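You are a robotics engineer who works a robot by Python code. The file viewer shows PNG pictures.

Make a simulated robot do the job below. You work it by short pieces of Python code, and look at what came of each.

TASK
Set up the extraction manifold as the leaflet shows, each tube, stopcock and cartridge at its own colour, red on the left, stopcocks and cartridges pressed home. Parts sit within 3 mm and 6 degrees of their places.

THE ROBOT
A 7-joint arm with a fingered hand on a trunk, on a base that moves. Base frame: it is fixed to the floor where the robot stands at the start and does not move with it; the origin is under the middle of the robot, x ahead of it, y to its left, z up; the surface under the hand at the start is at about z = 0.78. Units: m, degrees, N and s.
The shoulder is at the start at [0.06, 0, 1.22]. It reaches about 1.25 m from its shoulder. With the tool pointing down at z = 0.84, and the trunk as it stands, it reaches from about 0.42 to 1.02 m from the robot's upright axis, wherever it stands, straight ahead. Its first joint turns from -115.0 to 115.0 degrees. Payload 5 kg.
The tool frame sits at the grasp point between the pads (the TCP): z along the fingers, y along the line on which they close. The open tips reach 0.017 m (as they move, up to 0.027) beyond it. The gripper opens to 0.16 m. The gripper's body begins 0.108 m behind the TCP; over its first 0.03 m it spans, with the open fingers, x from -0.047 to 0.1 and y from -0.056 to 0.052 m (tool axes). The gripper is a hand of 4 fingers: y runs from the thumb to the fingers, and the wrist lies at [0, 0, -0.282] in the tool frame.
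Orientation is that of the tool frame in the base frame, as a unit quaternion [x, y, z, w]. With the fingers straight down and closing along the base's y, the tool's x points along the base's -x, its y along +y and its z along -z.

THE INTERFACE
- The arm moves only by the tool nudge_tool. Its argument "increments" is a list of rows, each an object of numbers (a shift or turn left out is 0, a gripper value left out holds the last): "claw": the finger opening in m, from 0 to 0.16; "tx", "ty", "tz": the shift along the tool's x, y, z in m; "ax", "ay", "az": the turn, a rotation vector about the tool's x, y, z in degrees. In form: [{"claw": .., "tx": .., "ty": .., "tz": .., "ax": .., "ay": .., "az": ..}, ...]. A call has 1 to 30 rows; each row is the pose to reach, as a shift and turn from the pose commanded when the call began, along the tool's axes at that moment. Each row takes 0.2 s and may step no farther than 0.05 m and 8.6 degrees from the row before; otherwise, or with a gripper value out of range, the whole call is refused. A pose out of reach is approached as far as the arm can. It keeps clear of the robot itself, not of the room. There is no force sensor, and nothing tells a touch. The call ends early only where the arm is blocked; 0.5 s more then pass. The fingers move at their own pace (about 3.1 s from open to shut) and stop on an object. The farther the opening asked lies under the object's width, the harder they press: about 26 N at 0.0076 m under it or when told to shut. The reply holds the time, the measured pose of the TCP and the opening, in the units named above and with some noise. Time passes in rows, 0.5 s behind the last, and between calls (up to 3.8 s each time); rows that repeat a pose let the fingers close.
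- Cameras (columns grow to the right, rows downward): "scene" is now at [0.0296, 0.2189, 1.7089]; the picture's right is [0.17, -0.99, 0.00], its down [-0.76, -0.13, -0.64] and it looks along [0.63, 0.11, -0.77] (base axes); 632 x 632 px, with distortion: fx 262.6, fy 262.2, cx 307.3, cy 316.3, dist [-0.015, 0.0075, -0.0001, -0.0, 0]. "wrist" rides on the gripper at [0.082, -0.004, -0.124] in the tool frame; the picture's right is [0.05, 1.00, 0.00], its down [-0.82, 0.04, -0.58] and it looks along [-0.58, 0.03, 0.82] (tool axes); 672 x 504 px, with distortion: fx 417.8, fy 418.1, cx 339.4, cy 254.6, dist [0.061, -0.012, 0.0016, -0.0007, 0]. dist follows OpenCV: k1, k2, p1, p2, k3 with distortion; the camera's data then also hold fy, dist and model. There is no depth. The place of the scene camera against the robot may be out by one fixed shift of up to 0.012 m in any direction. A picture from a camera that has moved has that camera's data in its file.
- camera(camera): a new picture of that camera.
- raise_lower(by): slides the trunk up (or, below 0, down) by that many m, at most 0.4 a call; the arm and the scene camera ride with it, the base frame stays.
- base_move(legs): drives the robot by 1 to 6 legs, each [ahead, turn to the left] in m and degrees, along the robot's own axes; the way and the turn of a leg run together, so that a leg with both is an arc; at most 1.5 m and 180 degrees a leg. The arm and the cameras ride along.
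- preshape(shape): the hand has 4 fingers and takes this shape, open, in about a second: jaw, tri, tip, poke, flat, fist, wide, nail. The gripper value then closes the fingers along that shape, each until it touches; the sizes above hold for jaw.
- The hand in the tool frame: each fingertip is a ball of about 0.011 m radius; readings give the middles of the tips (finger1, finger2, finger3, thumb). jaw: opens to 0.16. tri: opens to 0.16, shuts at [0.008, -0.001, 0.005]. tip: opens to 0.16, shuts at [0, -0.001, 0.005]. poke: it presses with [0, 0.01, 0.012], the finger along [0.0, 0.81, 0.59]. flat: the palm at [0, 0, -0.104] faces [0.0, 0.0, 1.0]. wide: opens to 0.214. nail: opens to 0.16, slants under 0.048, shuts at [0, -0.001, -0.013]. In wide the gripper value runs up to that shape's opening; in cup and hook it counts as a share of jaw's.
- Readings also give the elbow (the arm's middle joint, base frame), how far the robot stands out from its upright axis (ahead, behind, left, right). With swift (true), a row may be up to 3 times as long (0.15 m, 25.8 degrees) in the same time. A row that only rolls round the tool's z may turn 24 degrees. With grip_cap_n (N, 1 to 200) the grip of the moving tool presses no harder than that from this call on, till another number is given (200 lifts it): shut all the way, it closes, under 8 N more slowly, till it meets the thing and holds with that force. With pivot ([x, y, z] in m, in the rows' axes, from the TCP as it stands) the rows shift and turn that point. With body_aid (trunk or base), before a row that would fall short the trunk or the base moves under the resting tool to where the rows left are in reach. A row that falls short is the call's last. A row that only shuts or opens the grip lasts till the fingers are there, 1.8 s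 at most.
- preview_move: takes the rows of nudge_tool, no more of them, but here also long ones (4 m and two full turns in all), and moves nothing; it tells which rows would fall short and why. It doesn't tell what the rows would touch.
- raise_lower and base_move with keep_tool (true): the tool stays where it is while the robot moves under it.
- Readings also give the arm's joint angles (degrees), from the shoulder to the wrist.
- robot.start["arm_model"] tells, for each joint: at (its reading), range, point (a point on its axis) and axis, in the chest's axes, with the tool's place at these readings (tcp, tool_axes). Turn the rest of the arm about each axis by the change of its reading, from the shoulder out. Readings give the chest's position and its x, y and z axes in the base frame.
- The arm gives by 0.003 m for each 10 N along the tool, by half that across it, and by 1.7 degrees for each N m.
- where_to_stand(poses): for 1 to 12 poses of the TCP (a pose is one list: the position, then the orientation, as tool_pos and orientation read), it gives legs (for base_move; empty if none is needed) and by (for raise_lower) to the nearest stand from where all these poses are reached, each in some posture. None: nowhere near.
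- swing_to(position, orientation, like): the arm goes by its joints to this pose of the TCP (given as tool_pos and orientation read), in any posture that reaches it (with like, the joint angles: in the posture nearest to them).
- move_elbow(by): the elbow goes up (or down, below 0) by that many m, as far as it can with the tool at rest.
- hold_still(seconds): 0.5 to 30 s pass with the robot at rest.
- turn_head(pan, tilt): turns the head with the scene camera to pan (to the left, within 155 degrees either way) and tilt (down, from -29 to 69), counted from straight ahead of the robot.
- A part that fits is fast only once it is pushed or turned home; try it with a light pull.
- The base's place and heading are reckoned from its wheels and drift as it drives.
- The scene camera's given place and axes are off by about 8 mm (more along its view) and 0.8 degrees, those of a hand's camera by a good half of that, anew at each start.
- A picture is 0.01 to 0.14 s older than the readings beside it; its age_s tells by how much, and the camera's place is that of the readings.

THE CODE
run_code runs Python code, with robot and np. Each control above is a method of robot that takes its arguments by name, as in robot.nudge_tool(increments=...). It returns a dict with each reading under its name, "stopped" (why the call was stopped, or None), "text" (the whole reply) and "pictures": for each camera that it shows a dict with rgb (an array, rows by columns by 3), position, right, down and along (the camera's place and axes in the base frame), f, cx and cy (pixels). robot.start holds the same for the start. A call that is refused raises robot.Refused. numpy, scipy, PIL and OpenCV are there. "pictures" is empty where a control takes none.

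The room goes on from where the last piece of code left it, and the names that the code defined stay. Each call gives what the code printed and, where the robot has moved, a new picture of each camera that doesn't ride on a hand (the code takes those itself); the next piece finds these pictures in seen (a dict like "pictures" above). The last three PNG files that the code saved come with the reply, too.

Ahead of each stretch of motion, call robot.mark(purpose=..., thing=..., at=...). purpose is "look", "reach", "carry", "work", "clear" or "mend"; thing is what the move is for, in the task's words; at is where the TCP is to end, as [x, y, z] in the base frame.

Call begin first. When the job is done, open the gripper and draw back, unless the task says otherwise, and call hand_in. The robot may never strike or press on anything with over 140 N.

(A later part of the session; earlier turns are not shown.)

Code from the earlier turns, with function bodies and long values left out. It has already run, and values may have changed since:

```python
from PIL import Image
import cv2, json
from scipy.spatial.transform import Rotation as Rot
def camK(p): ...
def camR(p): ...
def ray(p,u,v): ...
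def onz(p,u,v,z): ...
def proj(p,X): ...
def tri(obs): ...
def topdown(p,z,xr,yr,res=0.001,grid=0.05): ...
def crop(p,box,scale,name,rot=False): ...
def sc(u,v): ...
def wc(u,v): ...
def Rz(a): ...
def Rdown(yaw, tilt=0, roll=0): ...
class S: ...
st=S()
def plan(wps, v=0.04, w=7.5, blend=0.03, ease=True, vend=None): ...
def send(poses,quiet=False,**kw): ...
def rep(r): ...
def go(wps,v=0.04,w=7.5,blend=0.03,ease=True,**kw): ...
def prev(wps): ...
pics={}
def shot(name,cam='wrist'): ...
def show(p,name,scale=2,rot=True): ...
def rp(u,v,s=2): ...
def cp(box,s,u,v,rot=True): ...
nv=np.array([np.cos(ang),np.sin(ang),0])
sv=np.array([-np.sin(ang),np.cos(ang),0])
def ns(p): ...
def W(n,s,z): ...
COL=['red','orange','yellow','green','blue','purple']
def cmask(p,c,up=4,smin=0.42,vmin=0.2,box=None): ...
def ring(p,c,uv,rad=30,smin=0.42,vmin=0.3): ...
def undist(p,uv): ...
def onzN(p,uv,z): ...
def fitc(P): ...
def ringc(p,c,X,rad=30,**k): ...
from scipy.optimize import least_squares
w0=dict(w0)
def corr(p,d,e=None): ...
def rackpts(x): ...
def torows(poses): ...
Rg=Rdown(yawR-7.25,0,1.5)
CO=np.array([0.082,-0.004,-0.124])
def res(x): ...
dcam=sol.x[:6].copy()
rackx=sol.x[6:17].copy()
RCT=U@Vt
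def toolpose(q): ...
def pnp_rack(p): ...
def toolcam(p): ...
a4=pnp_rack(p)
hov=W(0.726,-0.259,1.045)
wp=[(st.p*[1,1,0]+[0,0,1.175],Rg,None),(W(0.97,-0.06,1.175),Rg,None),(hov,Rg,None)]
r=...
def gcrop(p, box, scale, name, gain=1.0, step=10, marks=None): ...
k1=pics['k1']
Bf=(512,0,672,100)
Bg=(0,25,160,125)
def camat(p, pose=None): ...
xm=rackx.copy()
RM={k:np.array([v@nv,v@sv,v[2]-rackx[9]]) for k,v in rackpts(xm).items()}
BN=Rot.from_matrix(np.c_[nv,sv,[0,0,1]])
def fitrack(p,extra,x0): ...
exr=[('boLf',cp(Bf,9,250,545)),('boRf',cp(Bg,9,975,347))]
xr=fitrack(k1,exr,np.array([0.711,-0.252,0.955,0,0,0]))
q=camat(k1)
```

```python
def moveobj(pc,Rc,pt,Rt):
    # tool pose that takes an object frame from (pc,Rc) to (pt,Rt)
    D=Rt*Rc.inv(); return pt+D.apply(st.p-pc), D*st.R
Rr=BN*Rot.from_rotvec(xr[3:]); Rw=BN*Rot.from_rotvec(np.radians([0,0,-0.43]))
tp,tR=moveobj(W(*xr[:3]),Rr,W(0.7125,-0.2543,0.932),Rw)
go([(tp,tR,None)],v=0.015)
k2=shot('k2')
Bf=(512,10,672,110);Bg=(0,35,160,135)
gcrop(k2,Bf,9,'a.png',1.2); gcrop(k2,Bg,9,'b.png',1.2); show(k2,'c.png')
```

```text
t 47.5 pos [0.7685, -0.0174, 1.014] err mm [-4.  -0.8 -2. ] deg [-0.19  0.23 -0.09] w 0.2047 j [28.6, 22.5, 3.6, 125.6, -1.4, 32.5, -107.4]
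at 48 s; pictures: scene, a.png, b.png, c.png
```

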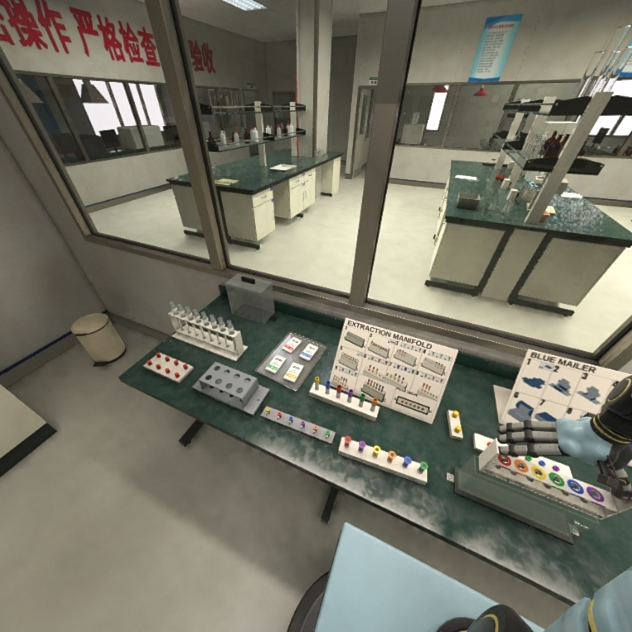

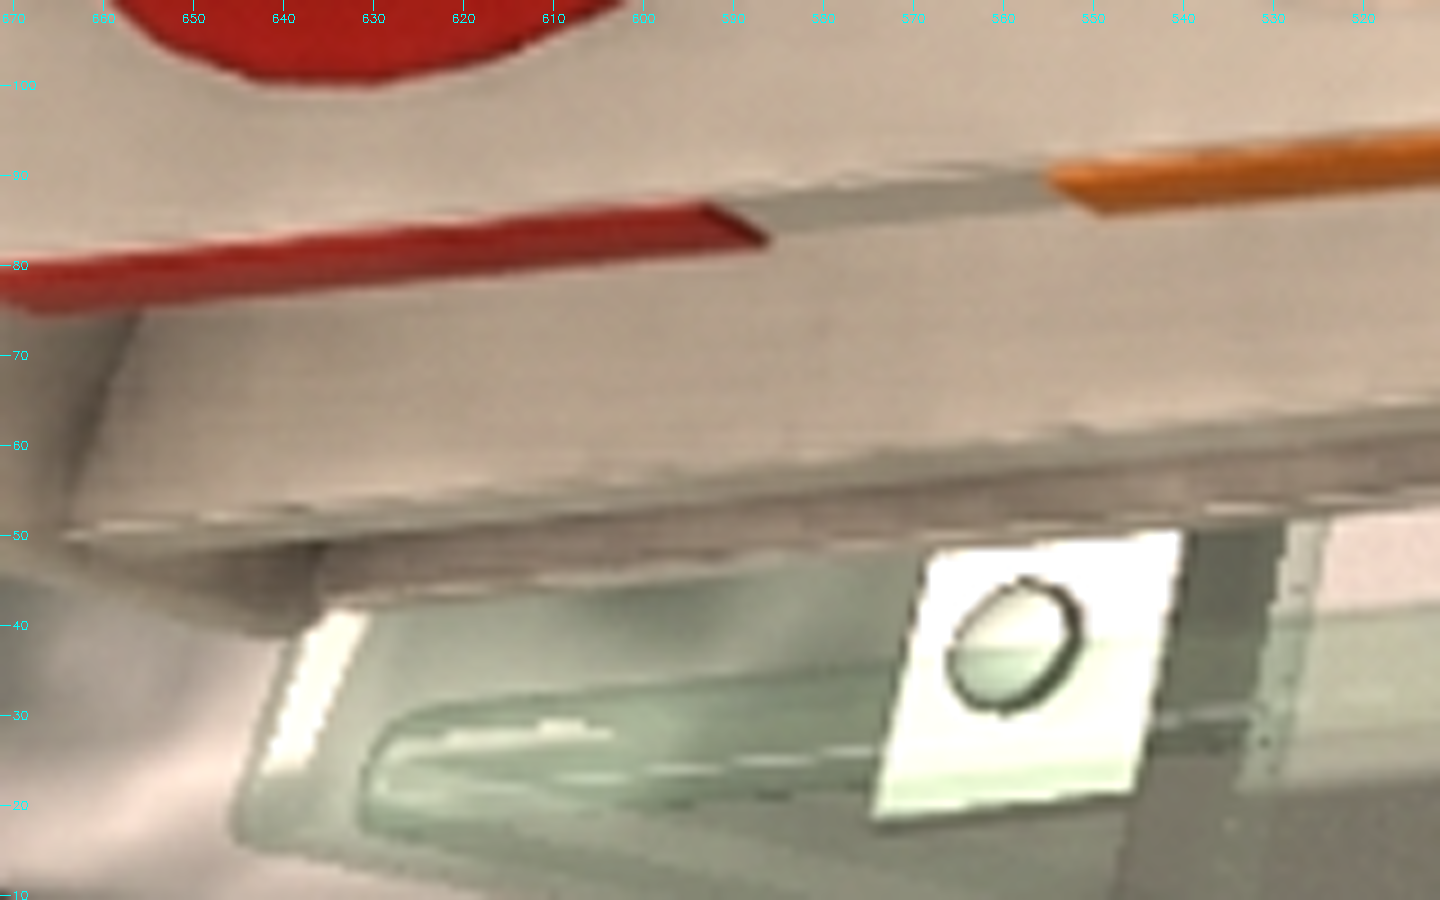

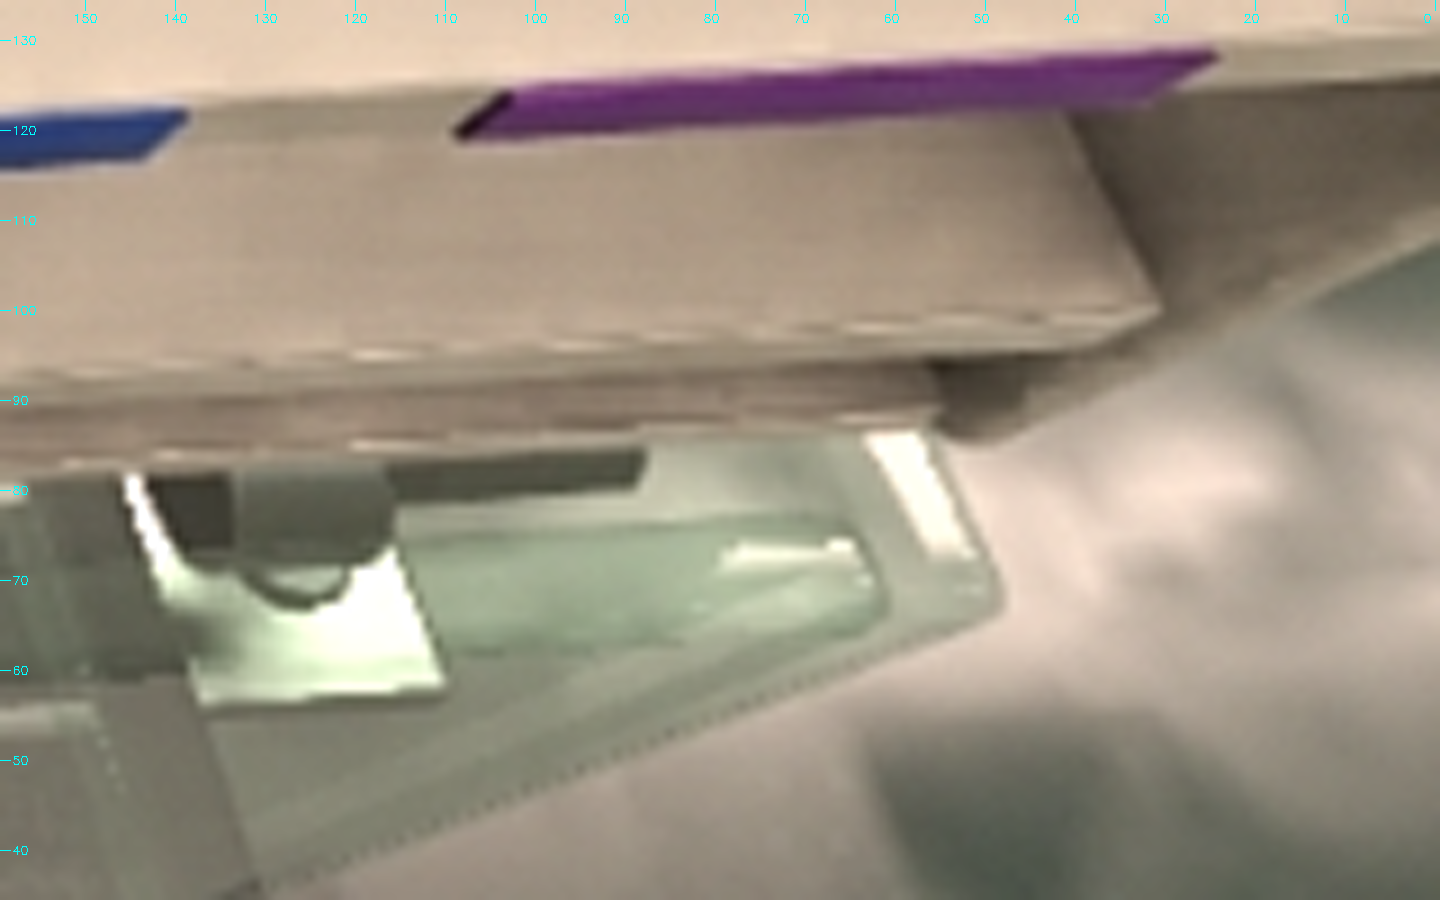

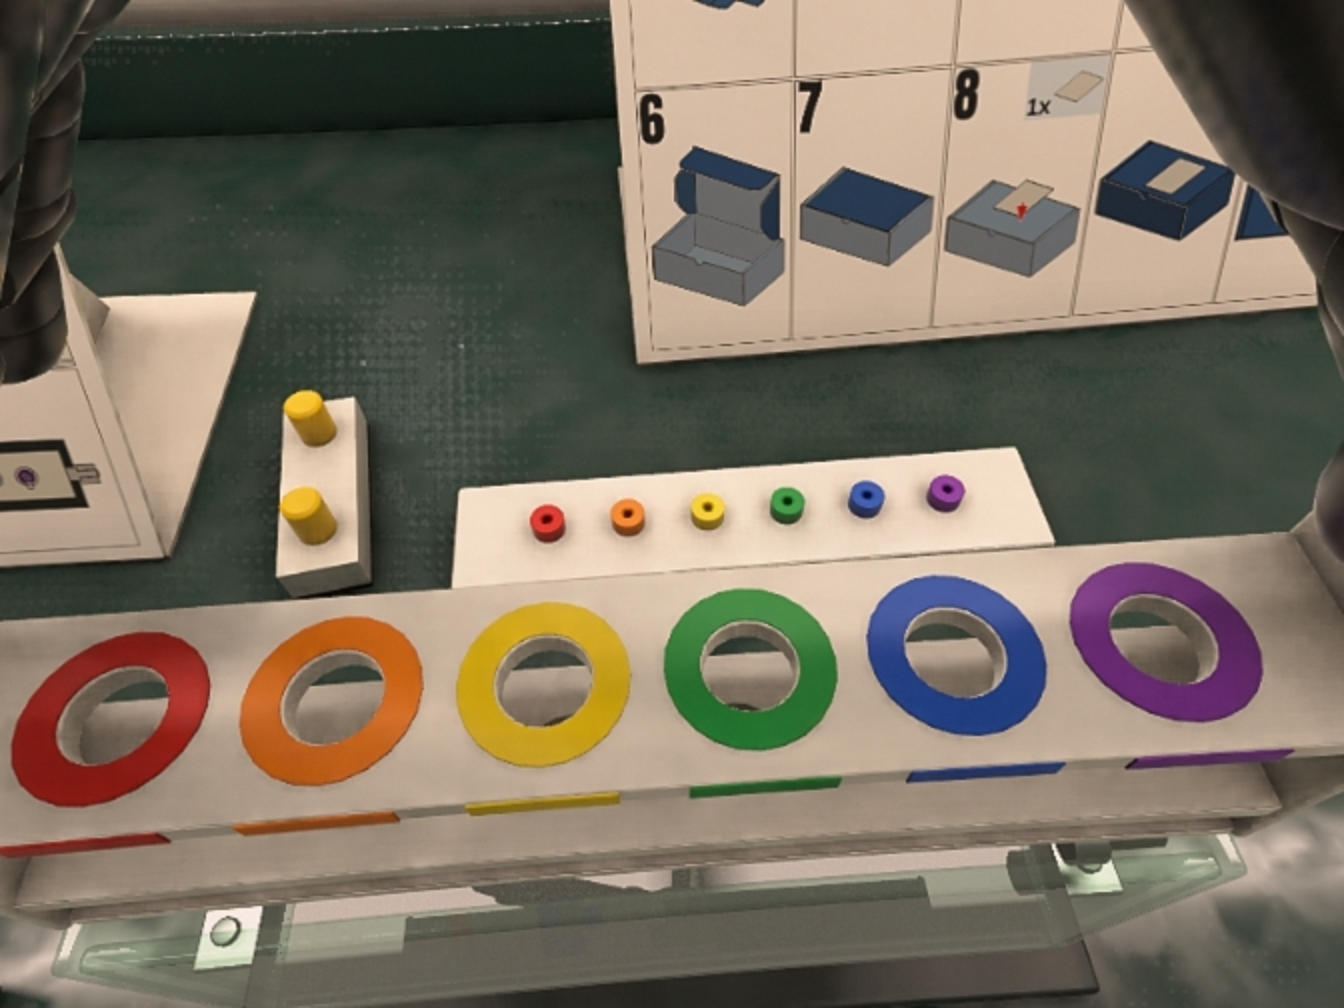

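```python
Bf1=(512,0,672,100);Bg1=(0,25,160,125)
F={'oL':(cp(Bf1,9,603,770),cp(Bf,9,232,825)),'oR':(cp(Bg1,9,747,590),cp(Bg,9,1004,600)),
   'iL':(cp(Bf1,9,713,745),cp(Bf,9,361,800)),'iR':(cp(Bg1,9,648,590),cp(Bg,9,889,600)),
   'scL':(cp(Bf1,9,1213,607),cp(Bf,9,1015,645)),'t1':(cp(Bf1,9,1086,768),cp(Bf,9,871,822)),'t2':(cp(Bf1,9,1322,745),cp(Bf,9,1133,793)),
   't3':(cp(Bg1,9,105,668),cp(Bg,9,198,707)),'t4':(cp(Bg1,9,345,658),cp(Bg,9,446,688))}
q1,q2=camat(k1),camat(k2)
def span(q,a,b,i,z): return np.linalg.norm(onz(q,*F[a][i],z)-onz(q,*F[b][i],z))
for a,b,zs in [('oL','oR',(0.9,0.91,0.92)),('iL','iR',(0.9,0.91,0.92)),('t1','t4',(0.77,0.78,0.79)),('t2','t3',(0.77,0.78,0.79))]:
    for z in zs: print(a,z,round(span(q1,a,b,0,z),4),round(span(q2,a,b,1,z),4))
exr=[('boLf',cp(Bf,9,255,640)),('boRf',cp(Bg,9,995,447))]
xr=fitrack(k2,exr,np.array([0.7125,-0.2543,0.932,0,0,0]))
print([ns(onz(q2,*uv,xr[2])) for k,uv in exr])
for z in (0.91,0.915):
    print(z,[list(np.round(ns(onz(q2,*uv,z))[:2],4)) for uv in [F['oL'][1],F['oR'][1],F['iL'][1],F['iR'][1],cp(Bf,9,500,697),cp(Bg,9,750,516),cp(Bf,9,600,812),cp(Bg,9,520,652)]])
```

```text
oL 0.9 0.2955 0.2997
oL 0.91 0.2845 0.2871
oL 0.92 0.2734 0.2745
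iL 0.9 0.2833 0.287
iL 0.91 0.2727 0.2749
iL 0.92 0.2621 0.2628
t1 0.77 0.3576 0.3604
t1 0.78 0.3485 0.3506
t1 0.79 0.3395 0.3408
t2 0.77 0.3145 0.3174
t2 0.78 0.3066 0.3088
t2 0.79 0.2987 0.3001
rack [ 0.7121 -0.2546  0.9319] [-0.07  0.26 -0.43] res [ 1.3  0.6 -1.7  0.9] 0.33
[array([ 0.691 , -0.1223,  0.9319]), array([ 0.689 , -0.3865,  0.9319])]
0.91 [[np.float64(0.6867), np.float64(-0.11)], [np.float64(0.6856), np.float64(-0.3971)], [np.float64(0.6872), np.float64(-0.1162)], [np.float64(0.686), np.float64(-0.3911)], [np.float64(0.6914), np.float64(-0.1218)], [np.float64(0.6905), np.float64(-0.3858)], [np.float64(0.6854), np.float64(-0.1287)], [np.float64(0.6846), np.float64(-0.3707)]]
0.915 [[np.float64(0.6859), np.float64(-0.1132)], [np.float64(0.6848), np.float64(-0.394)], [np.float64(0.6864), np.float64(-0.1193)], [np.float64(0.6852), np.float64(-0.3882)], [np.float64(0.6905), np.float64(-0.1248)], [np.float64(0.6896), np.float64(-0.3829)], [np.float64(0.6846), np.float64(-0.1315)], [np.float64(0.6838), np.float64(-0.3681)]]
at 48 s; pictures: none, as the robot has not moved
```

```python
Bh=(110,0,300,95)
gcrop(k2,Bh,8,'a.png',1.3)
Bi=(60,30,210,180)
gcrop(w0,Bi,9,'b.png',1.4)
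for z in (0.784,0.788): print('screw',ns(onz(q2,*F['scL'][1],z)),[ns(onz(q2,*F[k][1],z)) for k in ['t1','t2','t3','t4']])
```

```text
screw [ 0.7146 -0.0889  0.784 ] [array([ 0.7027, -0.0805,  0.784 ]), array([ 0.7027, -0.1011,  0.784 ]), array([ 0.7017, -0.4064,  0.784 ]), array([ 0.7019, -0.4272,  0.784 ])]
screw [ 0.7138 -0.0908  0.788 ] [array([ 0.7021, -0.0825,  0.788 ]), array([ 0.7021, -0.1028,  0.788 ]), array([ 0.7011, -0.4047,  0.788 ]), array([ 0.7013, -0.4253,  0.788 ])]
at 48 s; pictures: a.png, b.png
```

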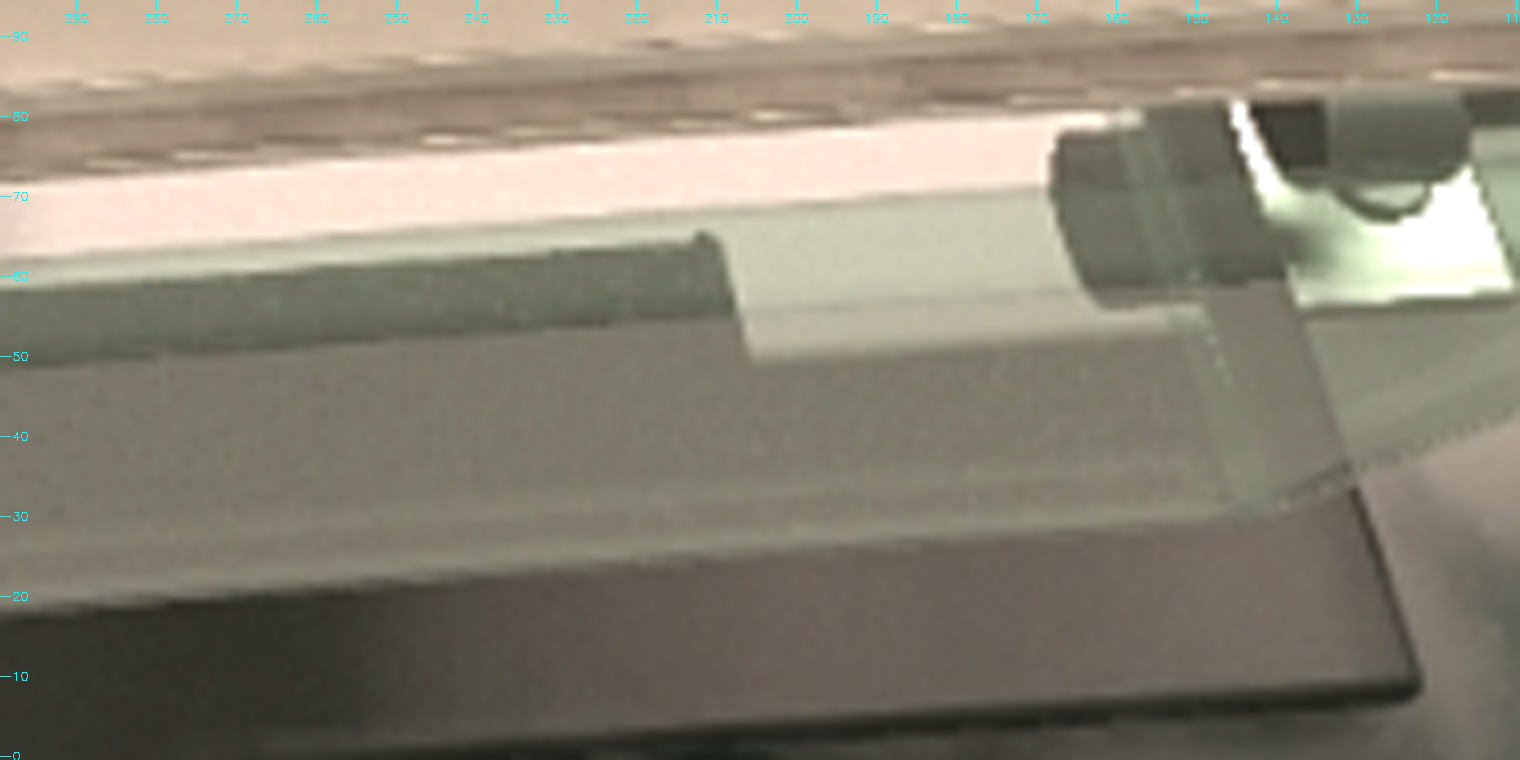

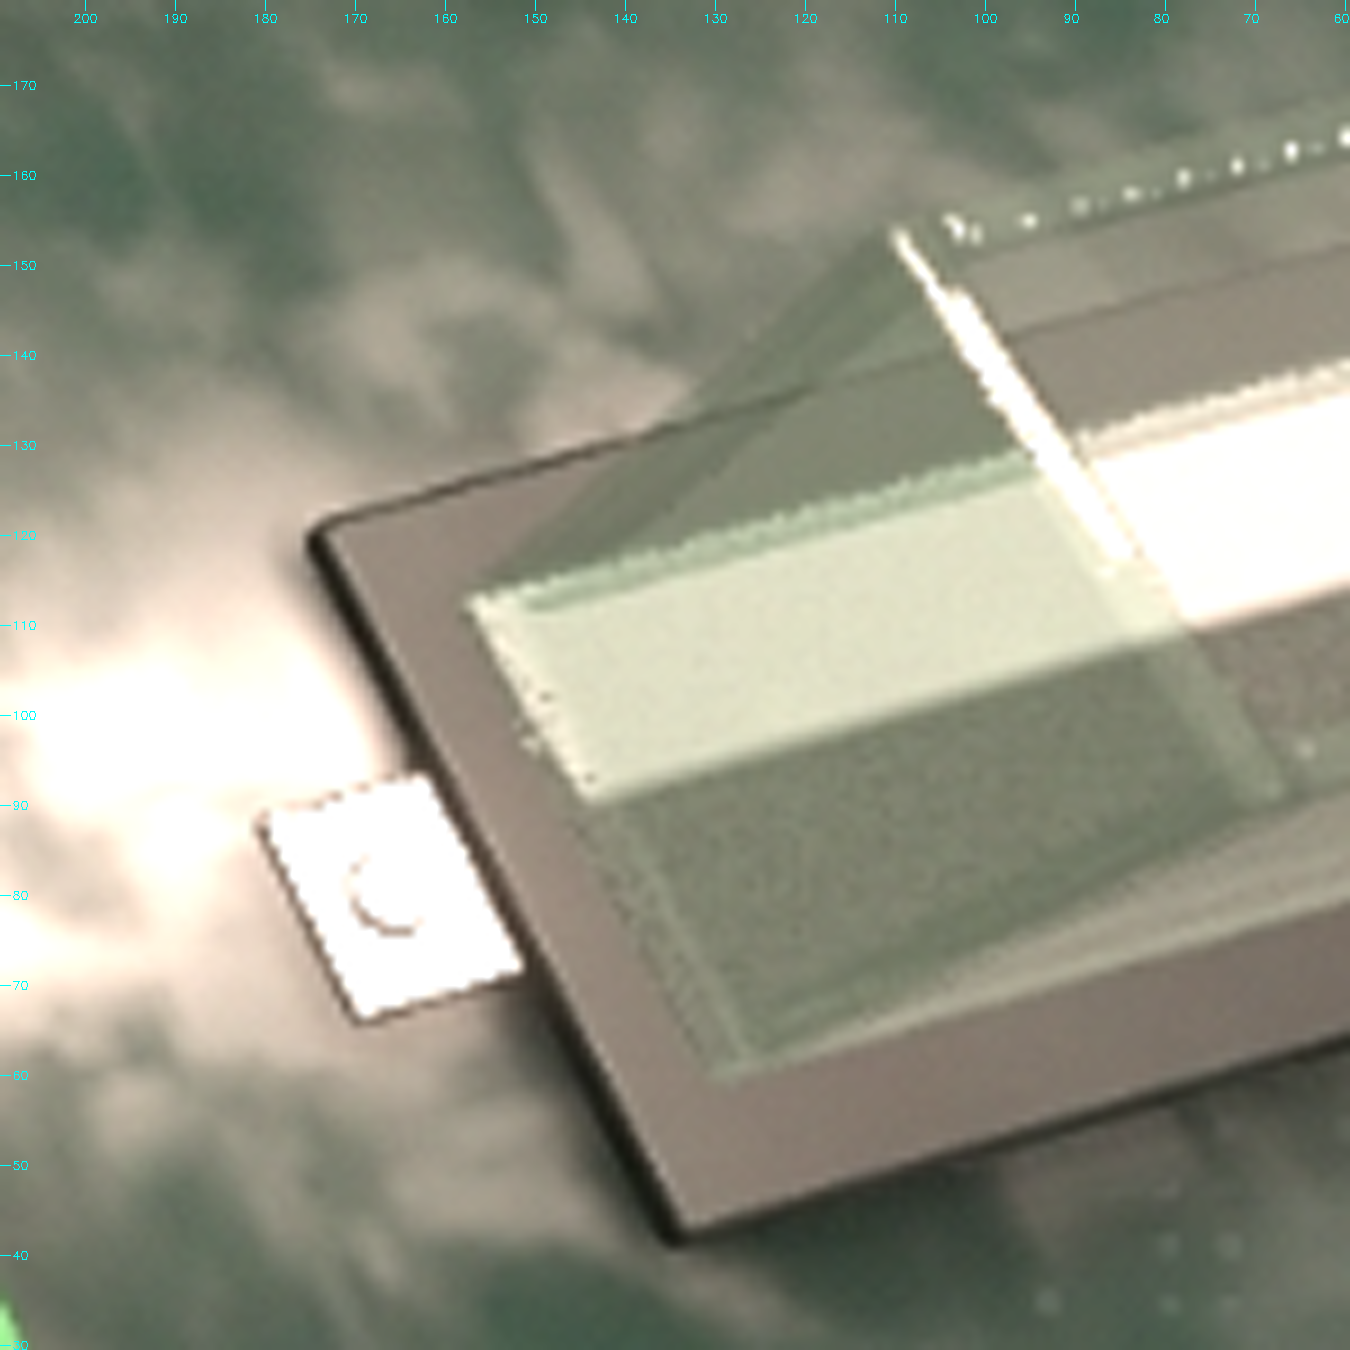

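```python
for nme,u,v,z in [('wall foot',1100,522,0.79),('wall foot',300,590,0.79),('base edge',1100,697,0.79),('base corner',1408,677,0.79),('rim inner',800,208,0.912),('rim outer',800,308,0.912),('rim inner',100,255,0.912),('rim outer',100,358,0.912),('end foot',1275,500,0.79)]:
    print(nme,ns(onz(q2,*cp(Bh,8,u,v),z)))
qw=corr(w0,dcam)
for nme,u,v,z in [('base bl',325,530,0.79),('base fl',685,1228,0.79),('foot bl',462,600,0.79),('foot fl',718,1088,0.79),('screw',390,890,0.787),('tab',260,822,0.785),('tab',358,1024,0.785),('rim b out',1200,140,0.912),('rim b in',1200,198,0.912),('rim f out',1330,800,0.912)]:
    print(nme,ns(onz(qw,*cp(Bi,9,u,v),z)))
```

```text
wall foot [ 0.685  -0.3802  0.79  ]
wall foot [ 0.6843 -0.3078  0.79  ]
base edge [ 0.6719 -0.3757  0.79  ]
base corner [ 0.6719 -0.4026  0.79  ]
rim inner [ 0.69  -0.324  0.912]
rim outer [ 0.6845 -0.3224  0.912 ]
rim inner [ 0.6903 -0.2806  0.912 ]
rim outer [ 0.6847 -0.2797  0.912 ]
end foot [ 0.6857 -0.3962  0.79  ]
base bl [ 0.7545 -0.1026  0.79  ]
base fl [ 0.6729 -0.1025  0.79  ]
foot bl [ 0.7423 -0.1147  0.79  ]
foot fl [ 0.6848 -0.1142  0.79  ]
screw [ 0.7141 -0.0899  0.787 ]
tab [ 0.7253 -0.0795  0.785 ]
tab [ 0.7018 -0.0795  0.785 ]
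rim b out [ 0.7428 -0.1497  0.912 ]
rim b in [ 0.7375 -0.1459  0.912 ]
rim f out [ 0.6848 -0.1212  0.912 ]
at 48 s; pictures: none, as the robot has not moved
```

```python
TK=dict(n=0.7138,s=-0.2537,yaw=-0.25,rim=0.912)
Rr=BN*Rot.from_rotvec(xr[3:]); Rw=BN*Rot.from_rotvec(np.radians([0,0,-0.28]))
pc=W(0.7119,-0.2545,xr[2])
tp1,tR=moveobj(pc,Rr,W(0.7139,-0.2537,0.924),Rw)
tp2=tp1-[0,0,0.026]
a5=pnp_rack(k2)
go([(tp1,tR,None,0.005),(tp2,tR,None,0.007)],blend=0.002,ease=False)
k3=shot('k3'); print(np.round((pnp_rack(k3)-a5)*418,2).tolist()); show(k3,'c.png')
f2=st.p+st.R.apply([0,0.1185,-0.0113]); print('finger2',ns(f2),'thumb',ns(st.p+st.R.apply([0,-0.114,-0.0128])))
```

```text
t 52.1 pos [0.7707, -0.0155, 0.9845] err mm [-3.1 -0.2  2.4] deg [0.12 0.5  0.1 ] w 0.2047 j [28.8, 25.8, 3.9, 125.7, -1.6, 29.3, -107.6]
[[16.22, 19.79], [10.42, 18.9], [6.49, 17.64], [-0.5, 15.73], [-9.9, 12.07], [-19.18, 11.0]]
finger2 [ 0.7445 -0.1401  0.9954] thumb [ 0.7156 -0.3708  0.993 ]
at 53 s; pictures: scene, c.png
```

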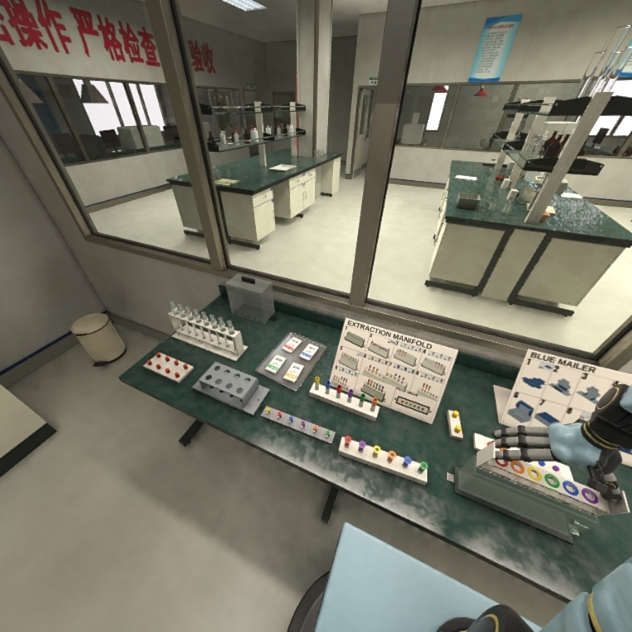

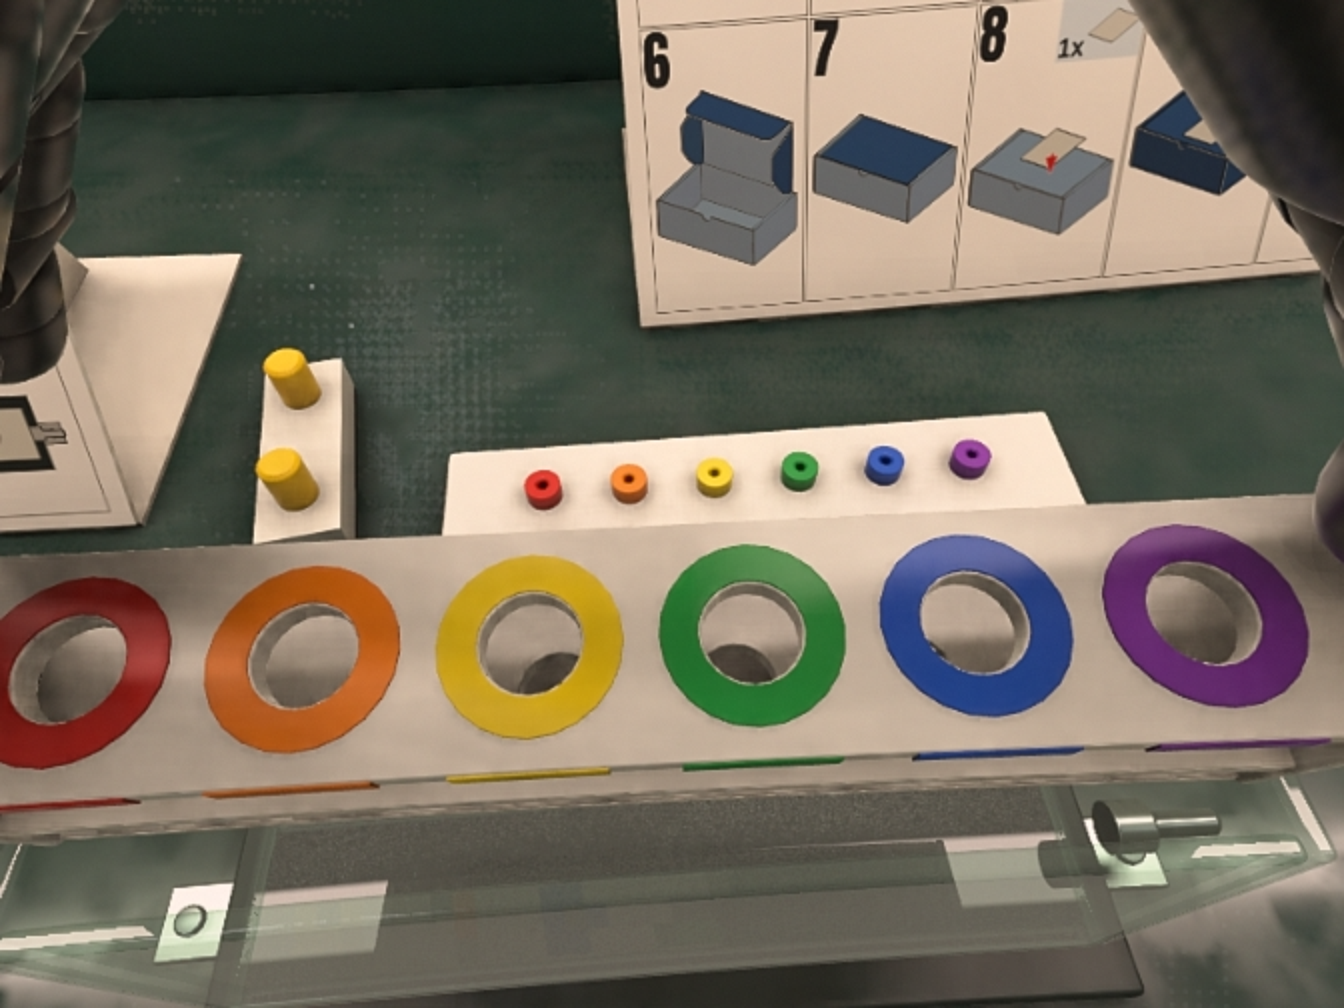

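```python
Bf=(512,10,672,110);Bg=(0,45,160,145)
gcrop(k3,Bf,9,'a.png',1.2); gcrop(k3,Bg,9,'b.png',1.2)
crop(seen['scene'],(440,400,632,560),7,'c.png')
def fitrack(p,extra,x0,cols=COL):
    q=camat(p)
    def X(x,m): return W(*x[:3])+(BN*Rot.from_rotvec(x[3:])).apply(m)
    ed={}
    for c in cols:
        ed[c]=ring(q,c,proj(q,X(x0,RM[c]))[0],rad=80,vmin=0.2)[::6]
        ed[c]=ed[c][(ed[c][:,0]<669)&(ed[c][:,0]>2)]
    def f(x):
        R=BN*Rot.from_rotvec(x[3:6]); o=R.inv().apply(q['position']-W(*x[:3])); out=[]
        for c in cols:
            n=undist(q,ed[c]); d=R.inv().apply(np.c_[n,np.ones(len(n))]@camR(q))
            P=o+d*((RM[c][2]-o[2])/d[:,2])[:,None]
            r=np.linalg.norm(P[:,:2]-RM[c][:2],axis=1); out+=list((r-r.mean())/0.0003)
        for k,uv in extra: out+=list((proj(q,X(x,RM[k]))[0]-uv)/0.3)
        return np.array(out)
    s=least_squares(f,x0,x_scale=1e-3,loss='soft_l1')
    print('rack',np.round(s.x[:3],4),np.round(np.degrees(s.x[3:]),2),'res',np.round(s.fun[len(s.fun)-2*len(extra):]*0.3,1),np.round(s.fun.std(),2))
    return s.x
x3=fitrack(k3,[],np.array([0.718,-0.2543,0.91,0,-0.1,0]))
x2=fitrack(k2,[],np.array([0.7125,-0.2543,0.932,0,0,0]))
```

```text
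rack [ 0.7264 -0.2539  0.9132] [ -0.47 -11.69  -1.99] res [] 6.61
rack [ 0.7122 -0.2546  0.9319] [-0.07  0.14 -0.43] res [] 0.21
at 53 s; pictures: a.png, b.png, c.png
```

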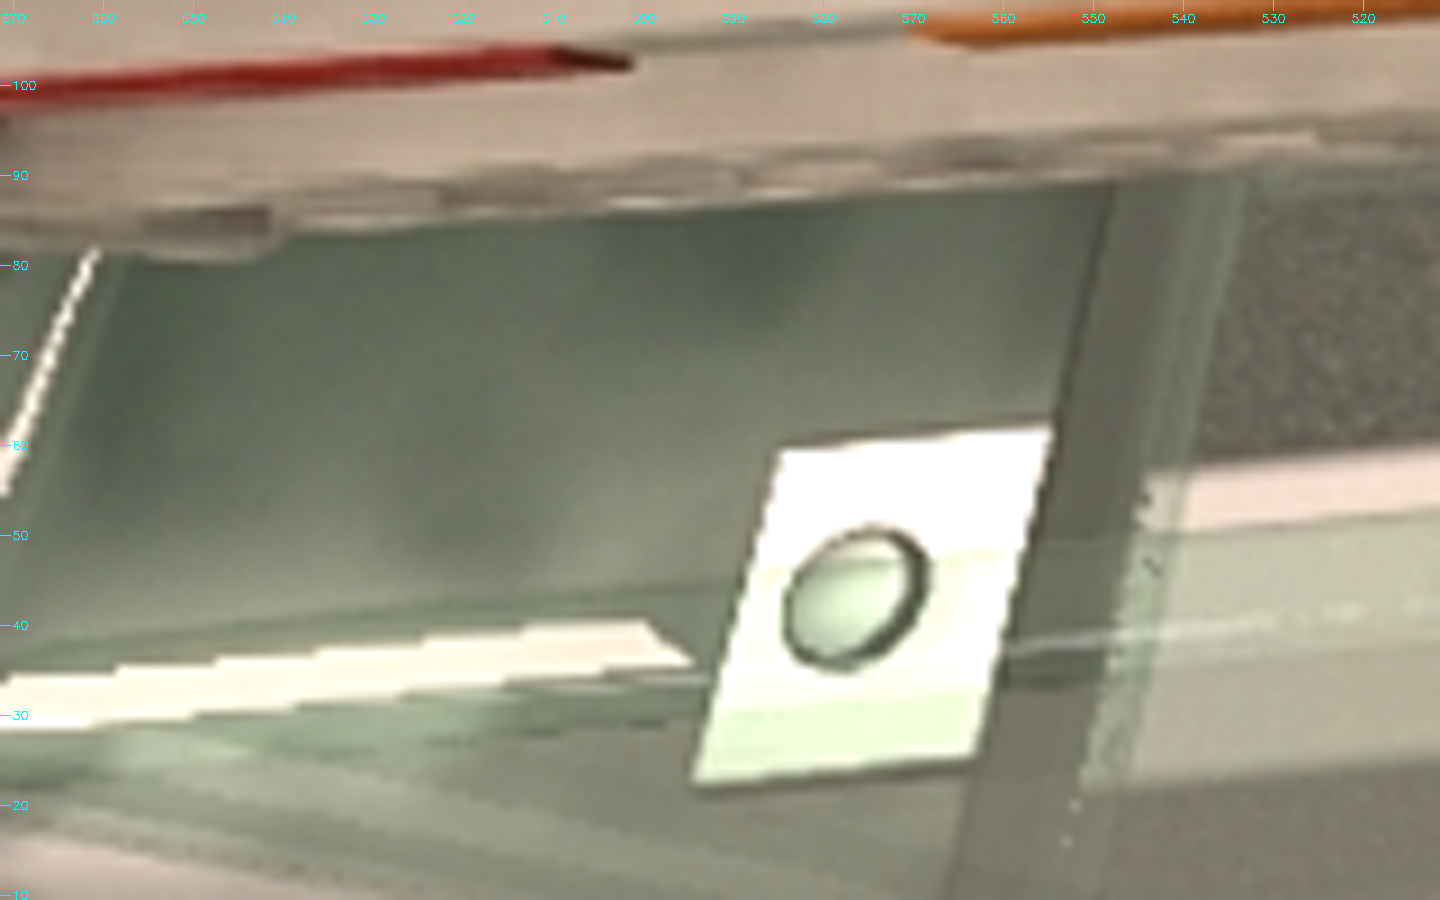

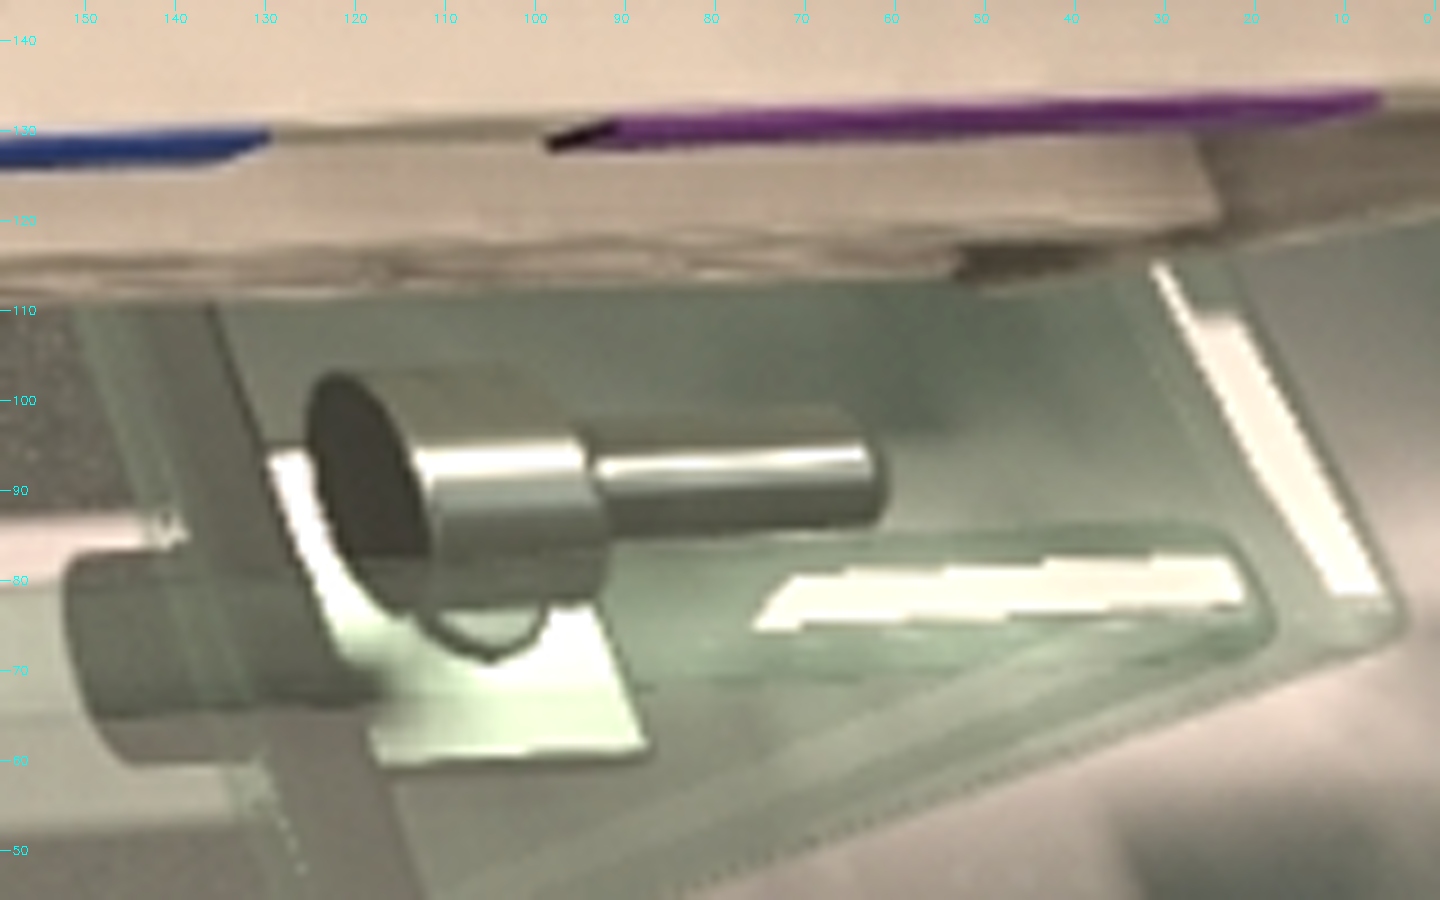

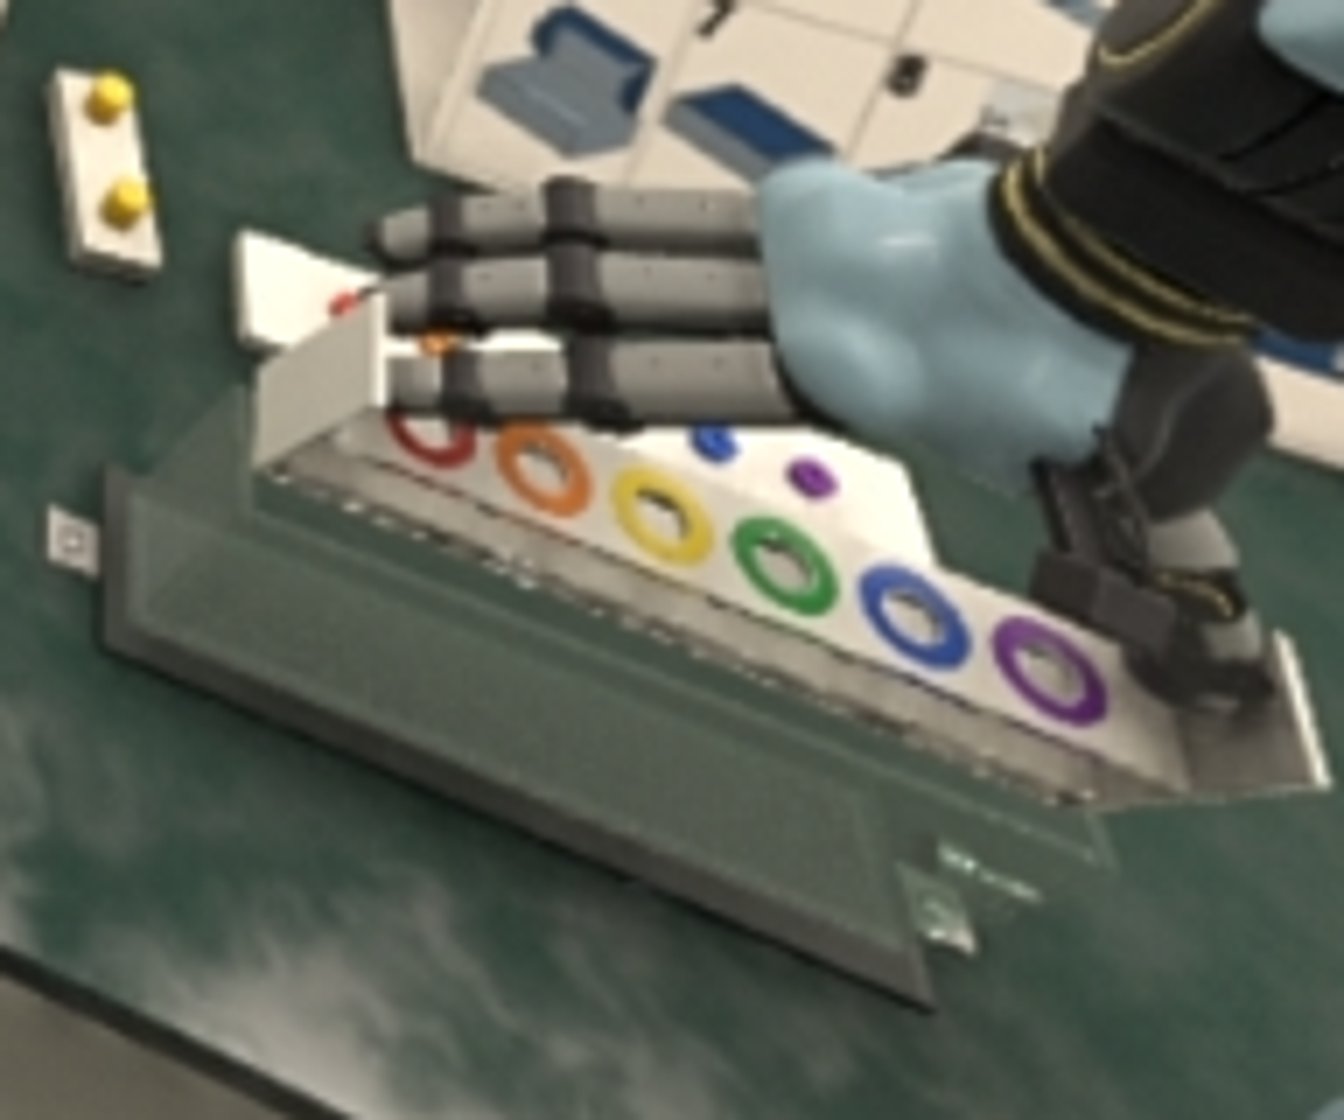

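```python
robot.mark(purpose='mend',thing='tube rack, caught on the far rim',at=list(st.p+[0,0,0.016]))
r=go([(st.p+[0,0,0.016]-0.002*nv,None,None)],v=0.008,ease=False); print(r['fingertips'])
k4=shot('k4'); show(k4,'c.png')
x4=fitrack(k4,[],x3+[0,0,0.012,0,0,0],COL[1:])
```

```text
t 54.8 pos [0.7712, -0.0157, 0.9986] err mm [-0.7  0.3  0.5] deg [-0.19  0.12 -0.13] w 0.2012 j [27.8, 24.2, 2.8, 125.8, -0.5, 30.3, -108.5]
[[0.0293, 0.1166, -0.0071], [0.0004, 0.1185, -0.0113], [-0.03, 0.1193, -0.0113], [0.0005, -0.1145, -0.0116]]
rack [ 0.7214 -0.2537  0.9282] [-0.56 -9.34 -2.06] res [] 7.01
at 56 s; pictures: scene, c.png
```

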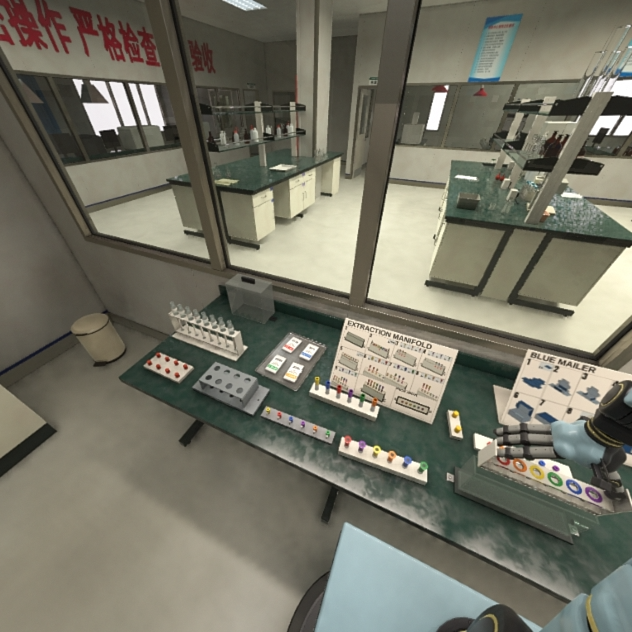

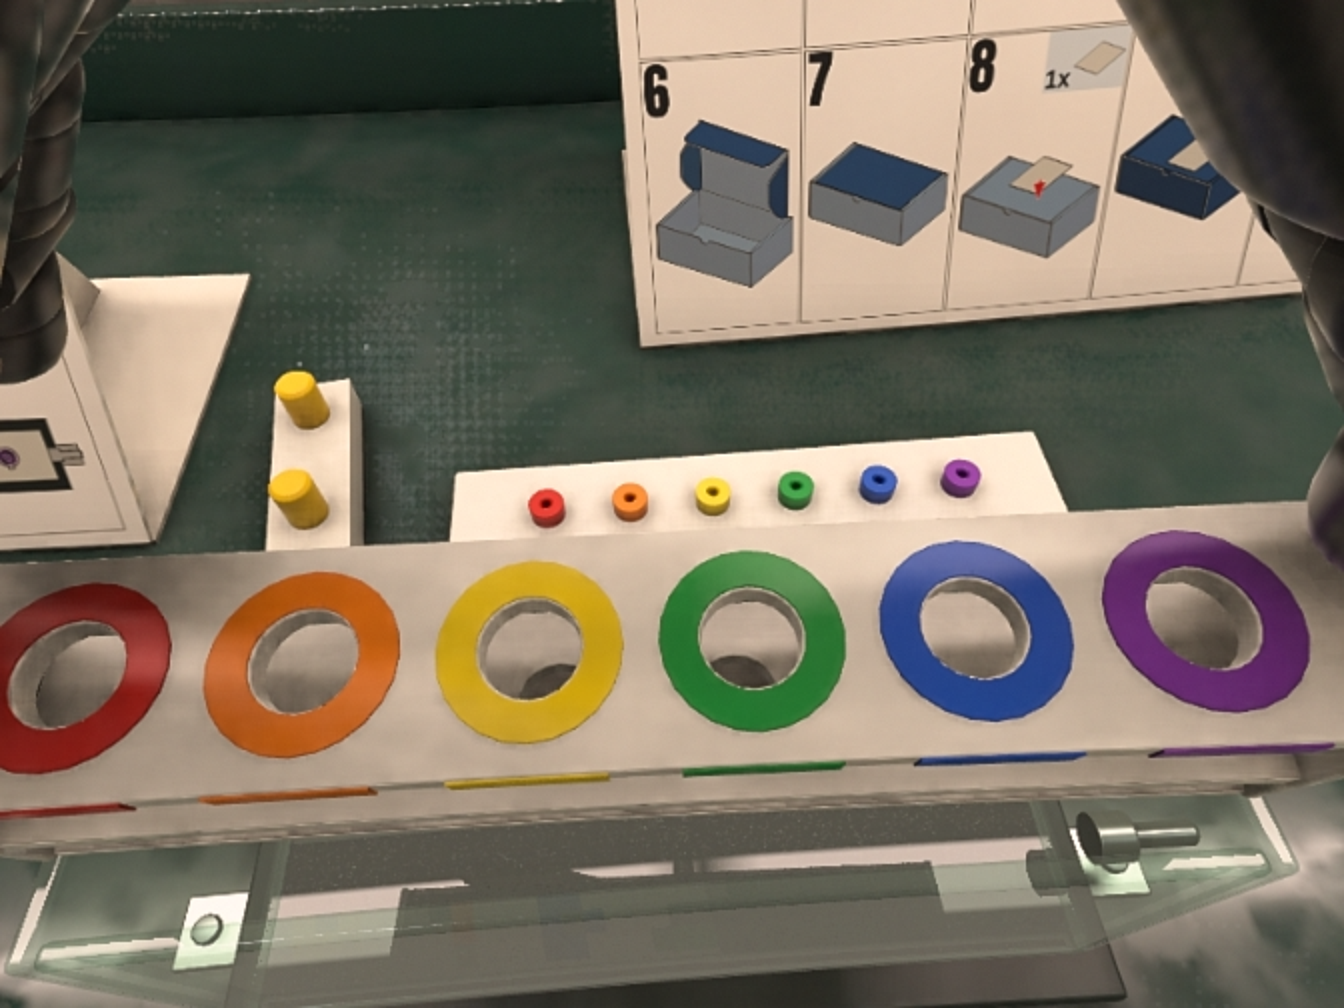

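```python
def fitrack(p,extra,x0,cols=COL):
    q=camat(p)
    def X(x,m): return W(*x[:3])+(BN*Rot.from_rotvec(x[3:])).apply(m)
    ed={}
    for c in cols:
        ed[c]=ring(q,c,proj(q,X(x0,RM[c]))[0],rad=66,vmin=0.2)[::6]
        ed[c]=ed[c][(ed[c][:,0]<669)&(ed[c][:,0]>2)]
    def f(x):
        R=BN*Rot.from_rotvec(x[3:6]); o=R.inv().apply(q['position']-W(*x[:3])); out=[]
        for c in cols:
            n=undist(q,ed[c]); d=R.inv().apply(np.c_[n,np.ones(len(n))]@camR(q))
            P=o+d*((RM[c][2]-o[2])/d[:,2])[:,None]
            r=np.linalg.norm(P[:,:2]-RM[c][:2],axis=1); out+=list((r-np.median(r))/0.0002)
        for k,uv in extra: out+=list((proj(q,X(x,RM[k]))[0]-uv)/0.3)
        return np.array(out)
    s=least_squares(f,x0,x_scale=1e-3,loss='cauchy')
    print('rack',np.round(s.x[:3],4),np.round(np.degrees(s.x[3:]),2),'res',np.round(s.fun[len(s.fun)-2*len(extra):]*0.3,1),np.round(np.median(abs(s.fun)),2))
    return s.x
k4b=shot('k4b')
x4=fitrack(k4,[],x4,COL[1:]); x4b=fitrack(k4b,[],x4,COL[1:])
q4=camat(k4b)
def Xr(x,m): return W(*x[:3])+(BN*Rot.from_rotvec(x[3:])).apply(m)
def rimpts(T,z=None):
    out=[]
    for a in (-0.029,-0.0237,0.0237,0.029):
        for b in np.linspace(-0.1365,0.1365,41): out.append((a,b))
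    for b in (-0.142,-0.1365,0.1365,0.142):
        for a in np.linspace(-0.029,0.029,13): out.append((a,b))
    y=np.radians(T['yaw'])
    return np.array([W(T['n']+a*np.cos(y)-b*np.sin(y),T['s']+a*np.sin(y)+b*np.cos(y),T['rim'] if z is None else z) for a,b in out])
mk=np.r_[proj(q4,rimpts(TK)),proj(q4,[Xr(x4b,RM[k]) for k in ['boLf','boRf']])]
Bf=(512,0,672,100);Bg=(0,35,160,135)
gcrop(k4b,Bf,9,'a.png',1.2,marks=mk); gcrop(k4b,Bg,9,'b.png',1.2,marks=mk)
```

```text
rack [ 0.7213 -0.2536  0.9283] [-0.3  -9.13 -1.8 ] res [] 0.65
rack [ 0.7202 -0.2539  0.9283] [-0.39 -8.39 -1.7 ] res [] 0.48
at 58 s; pictures: a.png, b.png
```

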